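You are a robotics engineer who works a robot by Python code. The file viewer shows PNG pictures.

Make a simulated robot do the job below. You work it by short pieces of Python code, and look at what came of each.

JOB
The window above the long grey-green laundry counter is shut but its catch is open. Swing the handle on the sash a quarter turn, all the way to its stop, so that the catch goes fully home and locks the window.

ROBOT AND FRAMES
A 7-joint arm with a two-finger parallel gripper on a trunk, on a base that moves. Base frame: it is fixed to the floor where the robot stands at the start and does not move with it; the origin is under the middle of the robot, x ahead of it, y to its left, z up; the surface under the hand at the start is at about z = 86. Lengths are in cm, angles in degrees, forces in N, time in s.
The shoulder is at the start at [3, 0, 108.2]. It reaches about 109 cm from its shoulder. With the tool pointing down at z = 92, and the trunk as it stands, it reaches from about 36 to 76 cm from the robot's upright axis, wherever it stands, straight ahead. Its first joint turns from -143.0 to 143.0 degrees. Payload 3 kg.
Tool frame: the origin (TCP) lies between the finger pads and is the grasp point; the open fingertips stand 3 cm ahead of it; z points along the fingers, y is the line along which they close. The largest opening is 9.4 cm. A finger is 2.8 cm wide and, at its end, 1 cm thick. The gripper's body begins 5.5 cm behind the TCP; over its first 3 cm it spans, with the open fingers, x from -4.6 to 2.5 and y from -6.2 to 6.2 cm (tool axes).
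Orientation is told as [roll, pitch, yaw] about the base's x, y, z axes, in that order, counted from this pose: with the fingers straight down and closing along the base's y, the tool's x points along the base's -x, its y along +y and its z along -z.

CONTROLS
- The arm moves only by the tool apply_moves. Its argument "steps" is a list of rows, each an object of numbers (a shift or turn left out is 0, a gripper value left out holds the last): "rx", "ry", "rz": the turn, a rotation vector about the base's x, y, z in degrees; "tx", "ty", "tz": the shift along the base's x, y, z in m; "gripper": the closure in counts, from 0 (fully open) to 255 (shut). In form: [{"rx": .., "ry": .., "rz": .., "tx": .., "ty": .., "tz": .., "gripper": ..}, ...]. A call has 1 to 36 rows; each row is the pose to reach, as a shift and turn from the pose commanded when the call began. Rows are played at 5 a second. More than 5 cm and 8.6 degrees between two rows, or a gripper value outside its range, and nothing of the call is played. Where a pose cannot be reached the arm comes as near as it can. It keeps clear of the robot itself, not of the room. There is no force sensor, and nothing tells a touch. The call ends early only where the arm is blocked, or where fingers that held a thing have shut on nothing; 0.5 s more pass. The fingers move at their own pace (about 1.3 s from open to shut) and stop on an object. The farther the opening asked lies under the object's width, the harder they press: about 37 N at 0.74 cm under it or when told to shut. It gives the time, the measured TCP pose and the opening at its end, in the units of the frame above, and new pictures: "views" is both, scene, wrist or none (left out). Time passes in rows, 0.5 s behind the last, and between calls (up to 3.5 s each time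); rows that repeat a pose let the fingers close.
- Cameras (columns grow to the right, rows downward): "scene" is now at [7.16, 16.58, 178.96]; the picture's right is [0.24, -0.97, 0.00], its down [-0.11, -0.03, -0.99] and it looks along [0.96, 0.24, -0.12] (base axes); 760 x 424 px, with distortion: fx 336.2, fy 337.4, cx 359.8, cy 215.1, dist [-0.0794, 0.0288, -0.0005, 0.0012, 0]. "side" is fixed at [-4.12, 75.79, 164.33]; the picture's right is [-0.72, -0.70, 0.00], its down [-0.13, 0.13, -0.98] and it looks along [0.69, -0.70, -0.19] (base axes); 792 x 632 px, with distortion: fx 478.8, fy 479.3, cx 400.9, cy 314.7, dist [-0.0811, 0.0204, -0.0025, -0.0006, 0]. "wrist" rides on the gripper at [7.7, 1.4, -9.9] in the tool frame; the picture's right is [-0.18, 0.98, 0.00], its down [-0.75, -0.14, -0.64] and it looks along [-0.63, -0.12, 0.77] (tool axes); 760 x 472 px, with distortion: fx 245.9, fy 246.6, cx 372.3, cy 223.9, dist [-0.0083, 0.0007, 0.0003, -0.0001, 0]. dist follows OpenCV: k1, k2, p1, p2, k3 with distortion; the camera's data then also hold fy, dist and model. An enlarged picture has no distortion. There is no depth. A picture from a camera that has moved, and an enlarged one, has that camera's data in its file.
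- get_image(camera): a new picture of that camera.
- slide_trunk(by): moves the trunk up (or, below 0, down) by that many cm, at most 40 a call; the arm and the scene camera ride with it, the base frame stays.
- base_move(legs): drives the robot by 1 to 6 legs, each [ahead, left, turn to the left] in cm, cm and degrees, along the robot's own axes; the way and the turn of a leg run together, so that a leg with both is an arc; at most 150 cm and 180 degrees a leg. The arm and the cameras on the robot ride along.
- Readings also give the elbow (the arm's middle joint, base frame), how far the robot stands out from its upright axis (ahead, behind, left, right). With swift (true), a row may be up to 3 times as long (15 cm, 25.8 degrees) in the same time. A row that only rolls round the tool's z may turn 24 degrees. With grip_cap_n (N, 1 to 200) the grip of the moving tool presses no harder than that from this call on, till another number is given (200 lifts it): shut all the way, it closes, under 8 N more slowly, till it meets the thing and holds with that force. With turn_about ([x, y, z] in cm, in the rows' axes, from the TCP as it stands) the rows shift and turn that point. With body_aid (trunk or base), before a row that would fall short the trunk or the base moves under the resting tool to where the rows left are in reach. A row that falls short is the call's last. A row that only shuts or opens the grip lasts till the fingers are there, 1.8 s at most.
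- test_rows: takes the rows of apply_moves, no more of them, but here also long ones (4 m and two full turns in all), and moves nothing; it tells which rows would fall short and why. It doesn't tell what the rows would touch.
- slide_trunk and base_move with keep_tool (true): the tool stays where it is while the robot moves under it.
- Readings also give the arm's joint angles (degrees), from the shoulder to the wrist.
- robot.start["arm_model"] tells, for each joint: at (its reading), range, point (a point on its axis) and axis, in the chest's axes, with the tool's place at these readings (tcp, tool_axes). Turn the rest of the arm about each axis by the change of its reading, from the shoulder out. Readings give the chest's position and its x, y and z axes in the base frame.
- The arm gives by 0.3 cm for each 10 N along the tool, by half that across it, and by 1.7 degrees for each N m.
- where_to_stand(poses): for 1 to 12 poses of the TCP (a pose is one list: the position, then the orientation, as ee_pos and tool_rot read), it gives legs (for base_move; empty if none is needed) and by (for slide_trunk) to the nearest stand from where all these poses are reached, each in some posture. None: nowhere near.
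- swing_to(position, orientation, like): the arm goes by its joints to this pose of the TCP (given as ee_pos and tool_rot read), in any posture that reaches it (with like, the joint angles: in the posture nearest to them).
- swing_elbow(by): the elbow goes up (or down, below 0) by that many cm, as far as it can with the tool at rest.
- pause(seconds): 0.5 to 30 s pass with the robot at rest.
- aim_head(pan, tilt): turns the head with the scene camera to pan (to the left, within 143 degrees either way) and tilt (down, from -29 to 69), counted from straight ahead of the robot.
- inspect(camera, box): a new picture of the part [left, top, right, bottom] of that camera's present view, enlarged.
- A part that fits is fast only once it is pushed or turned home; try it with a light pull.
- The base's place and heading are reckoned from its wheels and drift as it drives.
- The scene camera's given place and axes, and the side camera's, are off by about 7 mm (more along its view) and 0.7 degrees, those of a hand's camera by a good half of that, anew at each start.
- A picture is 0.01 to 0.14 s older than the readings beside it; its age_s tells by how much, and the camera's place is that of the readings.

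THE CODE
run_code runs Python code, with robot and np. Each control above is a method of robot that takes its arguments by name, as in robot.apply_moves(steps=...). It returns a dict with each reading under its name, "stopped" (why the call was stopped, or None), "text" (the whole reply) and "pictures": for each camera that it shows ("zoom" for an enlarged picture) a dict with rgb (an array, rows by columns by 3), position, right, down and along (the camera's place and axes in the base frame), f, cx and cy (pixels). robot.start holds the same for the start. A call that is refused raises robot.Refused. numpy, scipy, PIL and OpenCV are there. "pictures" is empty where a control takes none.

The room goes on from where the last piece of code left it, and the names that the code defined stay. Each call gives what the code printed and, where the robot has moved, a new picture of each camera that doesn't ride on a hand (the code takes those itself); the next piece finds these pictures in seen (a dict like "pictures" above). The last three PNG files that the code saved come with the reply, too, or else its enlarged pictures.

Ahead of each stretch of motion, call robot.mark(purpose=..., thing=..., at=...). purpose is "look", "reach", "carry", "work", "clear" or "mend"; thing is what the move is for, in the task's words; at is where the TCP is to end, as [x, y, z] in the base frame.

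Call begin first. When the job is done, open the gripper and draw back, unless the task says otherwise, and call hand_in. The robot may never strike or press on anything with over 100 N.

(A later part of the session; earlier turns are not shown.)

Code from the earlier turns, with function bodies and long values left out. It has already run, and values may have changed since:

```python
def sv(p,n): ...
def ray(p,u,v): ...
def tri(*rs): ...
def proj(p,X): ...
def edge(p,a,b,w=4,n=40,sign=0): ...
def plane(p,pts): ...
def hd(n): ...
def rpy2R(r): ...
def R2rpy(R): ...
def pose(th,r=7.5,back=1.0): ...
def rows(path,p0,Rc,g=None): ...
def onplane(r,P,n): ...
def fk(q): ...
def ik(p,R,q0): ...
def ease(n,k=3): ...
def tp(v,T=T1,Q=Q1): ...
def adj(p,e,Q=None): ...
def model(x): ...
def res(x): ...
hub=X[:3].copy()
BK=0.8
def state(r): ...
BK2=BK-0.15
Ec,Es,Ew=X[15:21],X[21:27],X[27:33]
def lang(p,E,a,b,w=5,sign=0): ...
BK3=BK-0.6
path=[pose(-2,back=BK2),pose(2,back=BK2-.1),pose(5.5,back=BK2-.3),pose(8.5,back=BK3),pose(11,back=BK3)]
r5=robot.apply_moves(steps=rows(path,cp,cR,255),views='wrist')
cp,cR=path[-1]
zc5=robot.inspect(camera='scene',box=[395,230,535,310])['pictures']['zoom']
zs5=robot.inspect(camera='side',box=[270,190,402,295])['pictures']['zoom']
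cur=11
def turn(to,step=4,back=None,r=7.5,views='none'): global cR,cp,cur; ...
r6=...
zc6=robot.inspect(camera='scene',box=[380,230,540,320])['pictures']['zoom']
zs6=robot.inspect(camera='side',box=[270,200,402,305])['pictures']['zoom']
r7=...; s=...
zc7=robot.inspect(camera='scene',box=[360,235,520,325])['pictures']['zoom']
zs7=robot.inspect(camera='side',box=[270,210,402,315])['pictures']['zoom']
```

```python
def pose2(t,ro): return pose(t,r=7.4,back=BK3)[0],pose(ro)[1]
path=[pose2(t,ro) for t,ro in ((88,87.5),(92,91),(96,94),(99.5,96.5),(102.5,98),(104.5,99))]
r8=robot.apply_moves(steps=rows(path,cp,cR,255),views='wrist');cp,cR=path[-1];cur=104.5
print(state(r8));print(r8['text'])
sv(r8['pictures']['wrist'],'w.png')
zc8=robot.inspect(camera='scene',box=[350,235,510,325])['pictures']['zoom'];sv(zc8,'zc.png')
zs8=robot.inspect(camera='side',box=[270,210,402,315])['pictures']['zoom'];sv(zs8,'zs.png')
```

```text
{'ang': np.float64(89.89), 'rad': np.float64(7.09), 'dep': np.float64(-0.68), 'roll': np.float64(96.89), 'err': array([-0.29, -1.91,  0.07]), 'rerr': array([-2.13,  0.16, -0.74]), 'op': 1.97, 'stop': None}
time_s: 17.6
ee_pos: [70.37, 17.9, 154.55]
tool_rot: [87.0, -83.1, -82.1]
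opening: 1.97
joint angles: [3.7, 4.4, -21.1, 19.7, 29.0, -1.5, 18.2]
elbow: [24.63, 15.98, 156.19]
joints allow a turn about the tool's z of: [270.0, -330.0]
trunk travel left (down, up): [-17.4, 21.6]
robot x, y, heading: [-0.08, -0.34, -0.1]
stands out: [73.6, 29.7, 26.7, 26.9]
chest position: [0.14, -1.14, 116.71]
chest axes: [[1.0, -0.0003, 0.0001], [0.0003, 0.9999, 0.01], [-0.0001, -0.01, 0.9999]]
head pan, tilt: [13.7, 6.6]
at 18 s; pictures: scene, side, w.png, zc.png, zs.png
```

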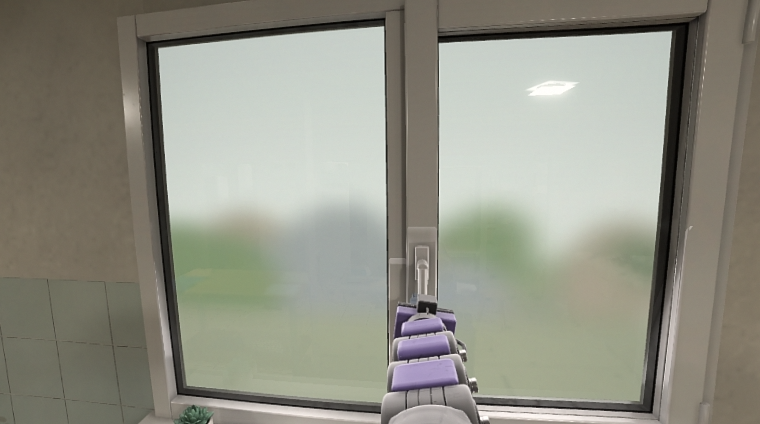

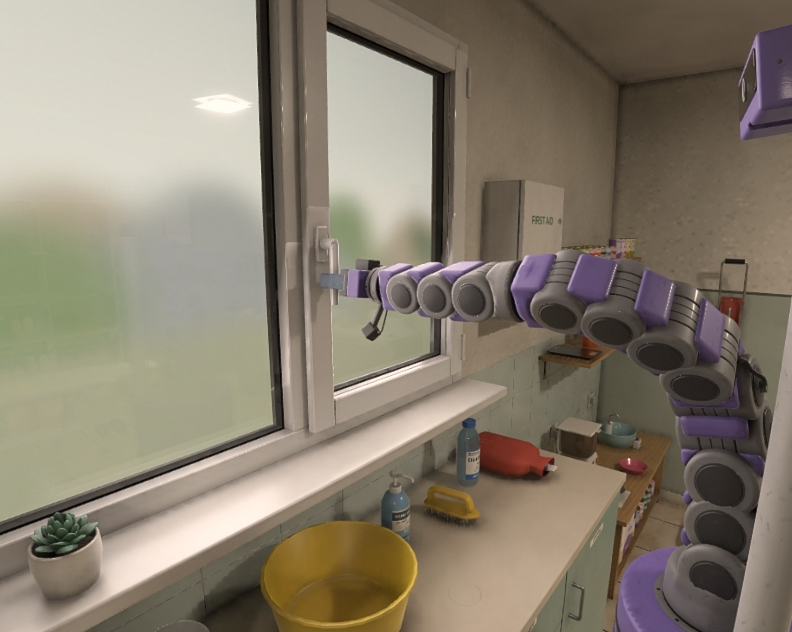

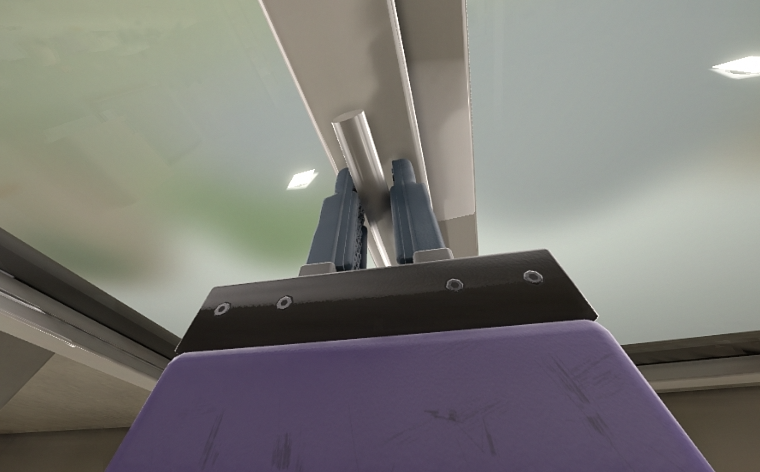

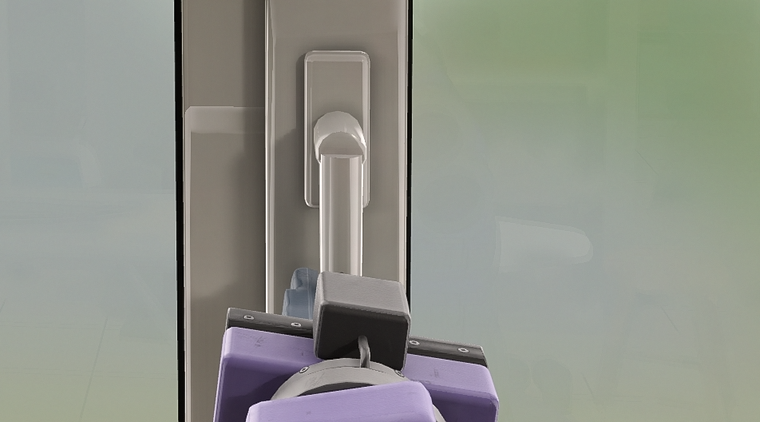

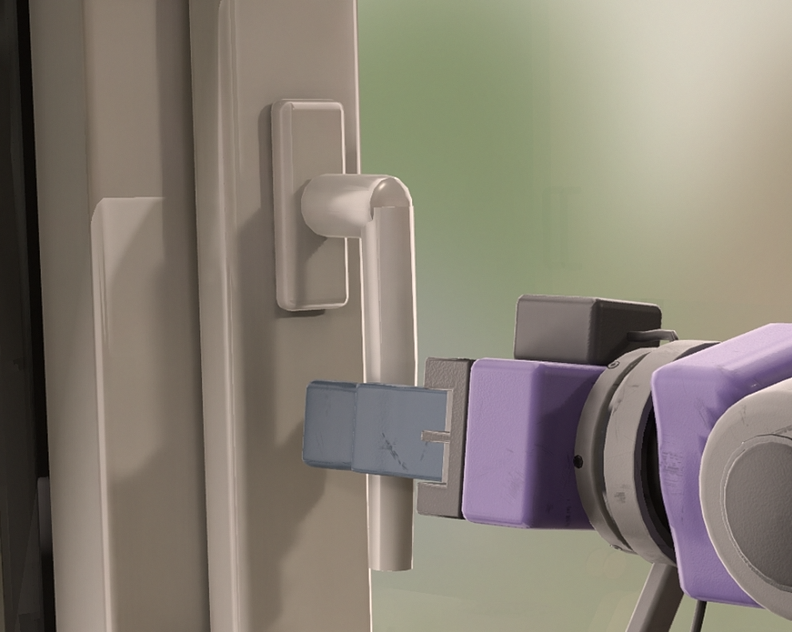

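```python
print('scene lever',lang(zc8,Ec,(319.5,212),(319.5,265),w=3),lang(zc8,Ec,(363,212),(362.5,270),w=3))
print('scene sash',lang(zc8,Ec,(413,20),(411,260),w=3),lang(zc8,Ec,(174,20),(178,400),w=3))
print('side lever right',lang(zs8,Es,(413,215),(417,350),w=3),'left',lang(zs8,Es,(362,245),(365,375),w=2),'sash',lang(zs8,Es,(356,10),(359,165),w=3))
# overlay the lever's model at 90 degrees
out=[]
for z,E in ((zs8,Es),):
    p=adj(z,E)
    for t in (88,90,92): print(t,proj(p,pose(t,r=12,back=0)[0]))
    print('hub',proj(p,hub))
z=robot.inspect(camera='side',box=[305,260,365,312])['pictures']['zoom'];sv(z,'zs.png')
for t in (88,90,92): print(t,proj(adj(z,Es),pose(t,r=12,back=0)[0]))
```

```text
scene lever (89.43, 0.02) (90.08, 0.05)
scene sash (89.85, 0.12) (89.79, 0.08)
side lever right (92.13, 0.64) left (91.01, 0.24) sash (89.98, 0.07)
88 [408.36 568.06]
90 [399.25 569.81]
92 [390.06 571.15]
hub [390.   207.39]
88 [429.4  541.28]
90 [410.81 544.85]
92 [392.08 547.57]
at 18 s; pictures: zs.png
```

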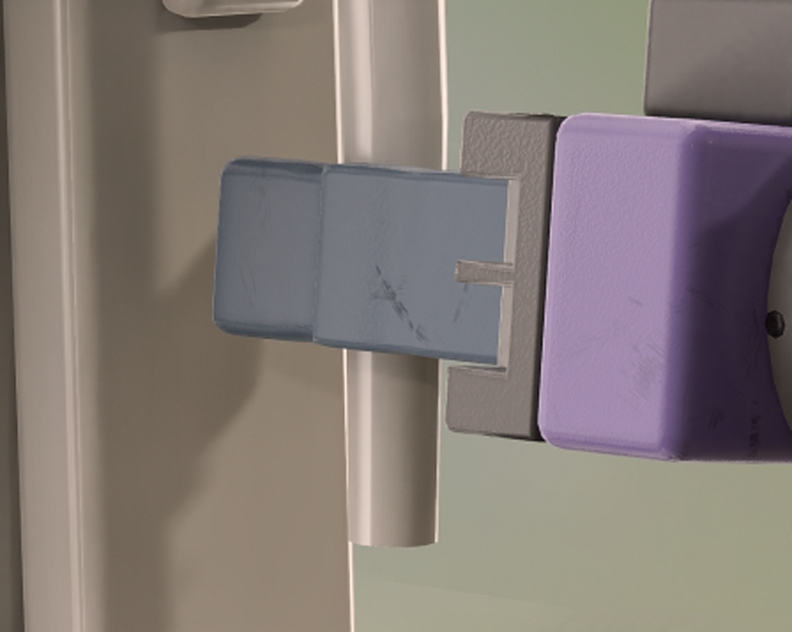

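```python
pe=pose(90,r=7.3,back=15)
robot.mark(purpose='clear',thing='handle on the sash',at=[float(x) for x in pe[0]])
R90=pose(90)[1]
pr=pose(91,r=7.3,back=BK-0.15)[0]
path=[(pose(98,r=7.35,back=BK-0.4)[0],pose(94.5)[1]),(pr,R90),(pr,R90)];g=[255,255,140]
for s in ease(7,2):
    path.append((pr+(pe[0]-pr)*s,R90));g.append(max(0,round(140*(1-1.4*s))))
st=rows(path,cp,cR,g)
t=robot.test_rows(steps=st)['text'];print(t)
assert 'every row' in t
r9=robot.apply_moves(steps=st,views='wrist');cp,cR=path[-1]
print(r9['text']);sv(r9['pictures']['wrist'],'w.png')
zc9=robot.inspect(camera='scene',box=[340,230,520,335])['pictures']['zoom'];sv(zc9,'zc.png')
zs9=robot.inspect(camera='side',box=[270,210,402,315])['pictures']['zoom'];sv(zs9,'zs.png')
```

```text
every row is in reach
time_s: 22.0
ee_pos: [56.04, 16.51, 154.44]
tool_rot: [-149.7, -89.8, 155.6]
opening: 9.37
joint angles: [-19.3, -2.5, -11.5, 29.6, 31.4, -6.3, -6.9]
elbow: [11.07, 11.25, 160.91]
joints allow a turn about the tool's z of: [270.0, 0.0]
trunk travel left (down, up): [-17.4, 21.6]
robot x, y, heading: [-0.08, -0.32, -0.1]
stands out: [59.6, 29.3, 26.7, 26.8]
chest position: [0.07, 0.18, 116.66]
chest axes: [[1.0, 0.0, -0.0009], [0.0, 1.0, -0.0014], [0.0009, 0.0014, 1.0]]
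head pan, tilt: [13.7, 6.6]
at 22 s; pictures: scene, side, w.png, zc.png, zs.png
```

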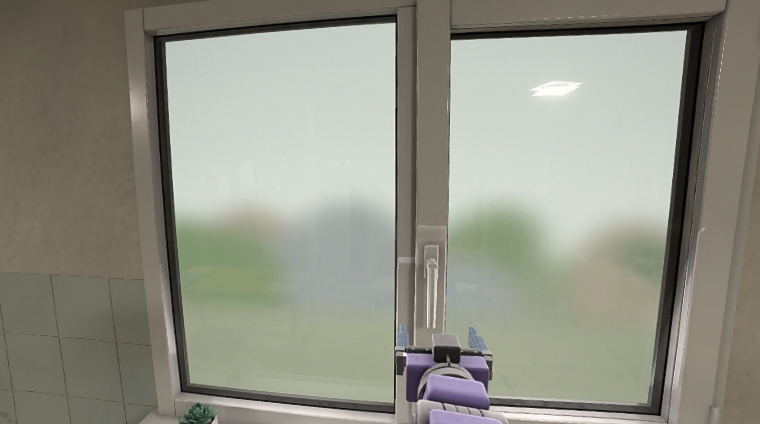

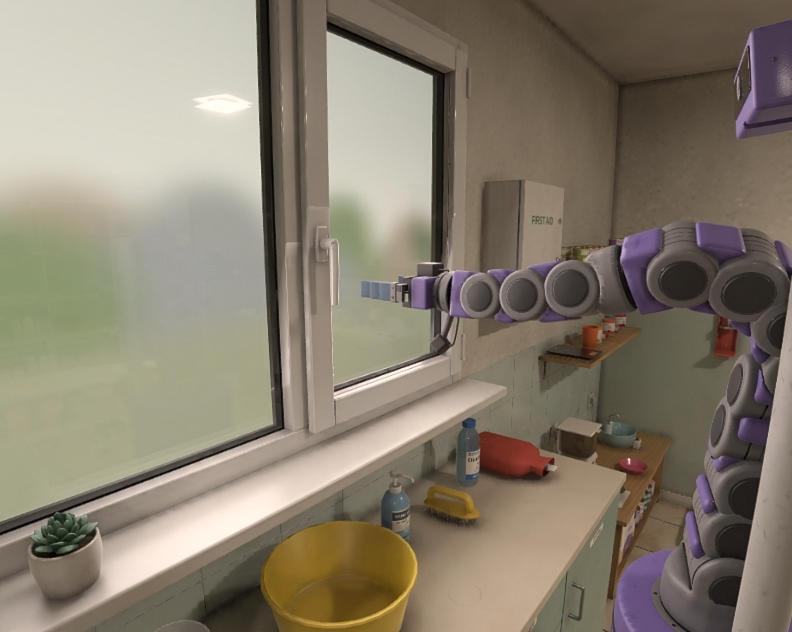

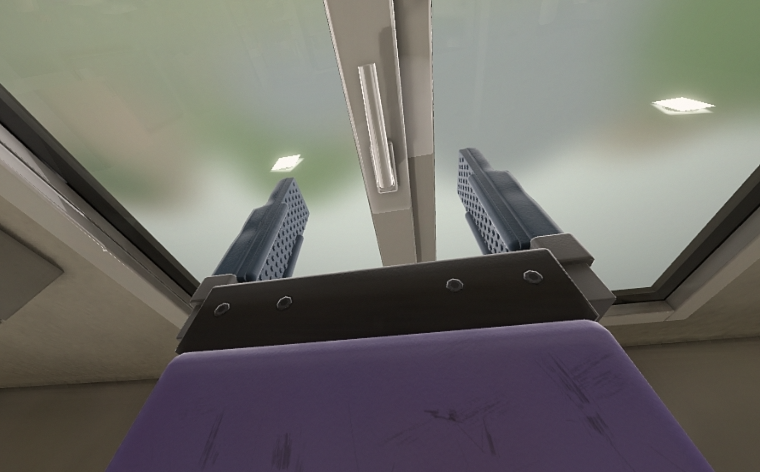

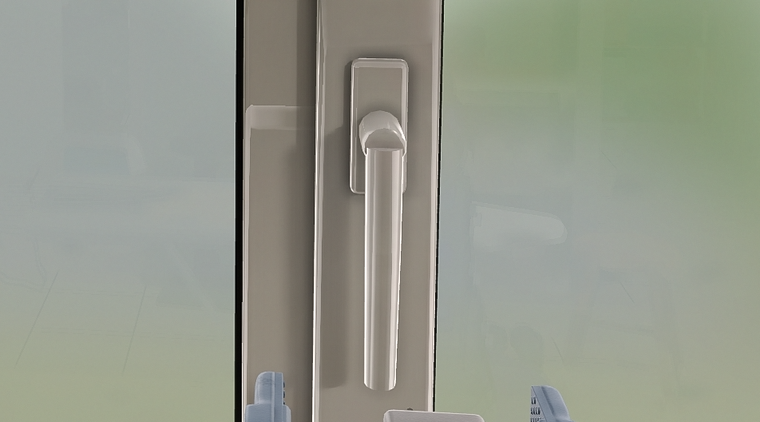

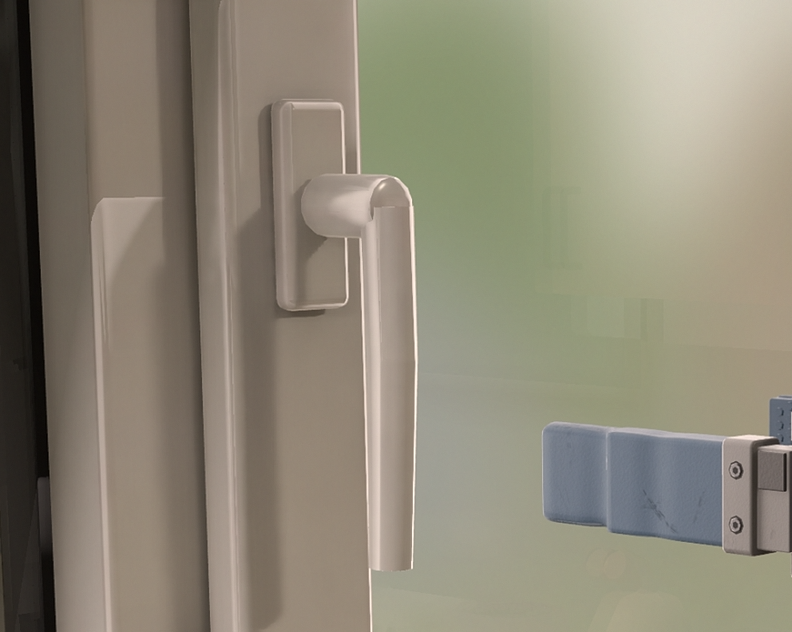

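```python
print('lever',lang(zc9,Ec,(365,200),(364,375),w=2.5),lang(zc9,Ec,(402.5,200),(396,375),w=2.5))
print('sash',lang(zc9,Ec,(444,20),(436,390),w=3),lang(zc9,Ec,(236,20),(234,400),w=3))
for z in (zs8,zs9): print(edge(z,(413,530),(412,562),w=3,n=12).mean(0))
```

```text
lever (89.25, 0.05) (90.86, 0.09)
sash (90.04, 0.79) (89.8, 0.07)
[411.33 545.96]
[411.19 545.96]
at 22 s; pictures: none, as the robot has not moved
```

Request:
hand_in()

```text
Handed in.
```

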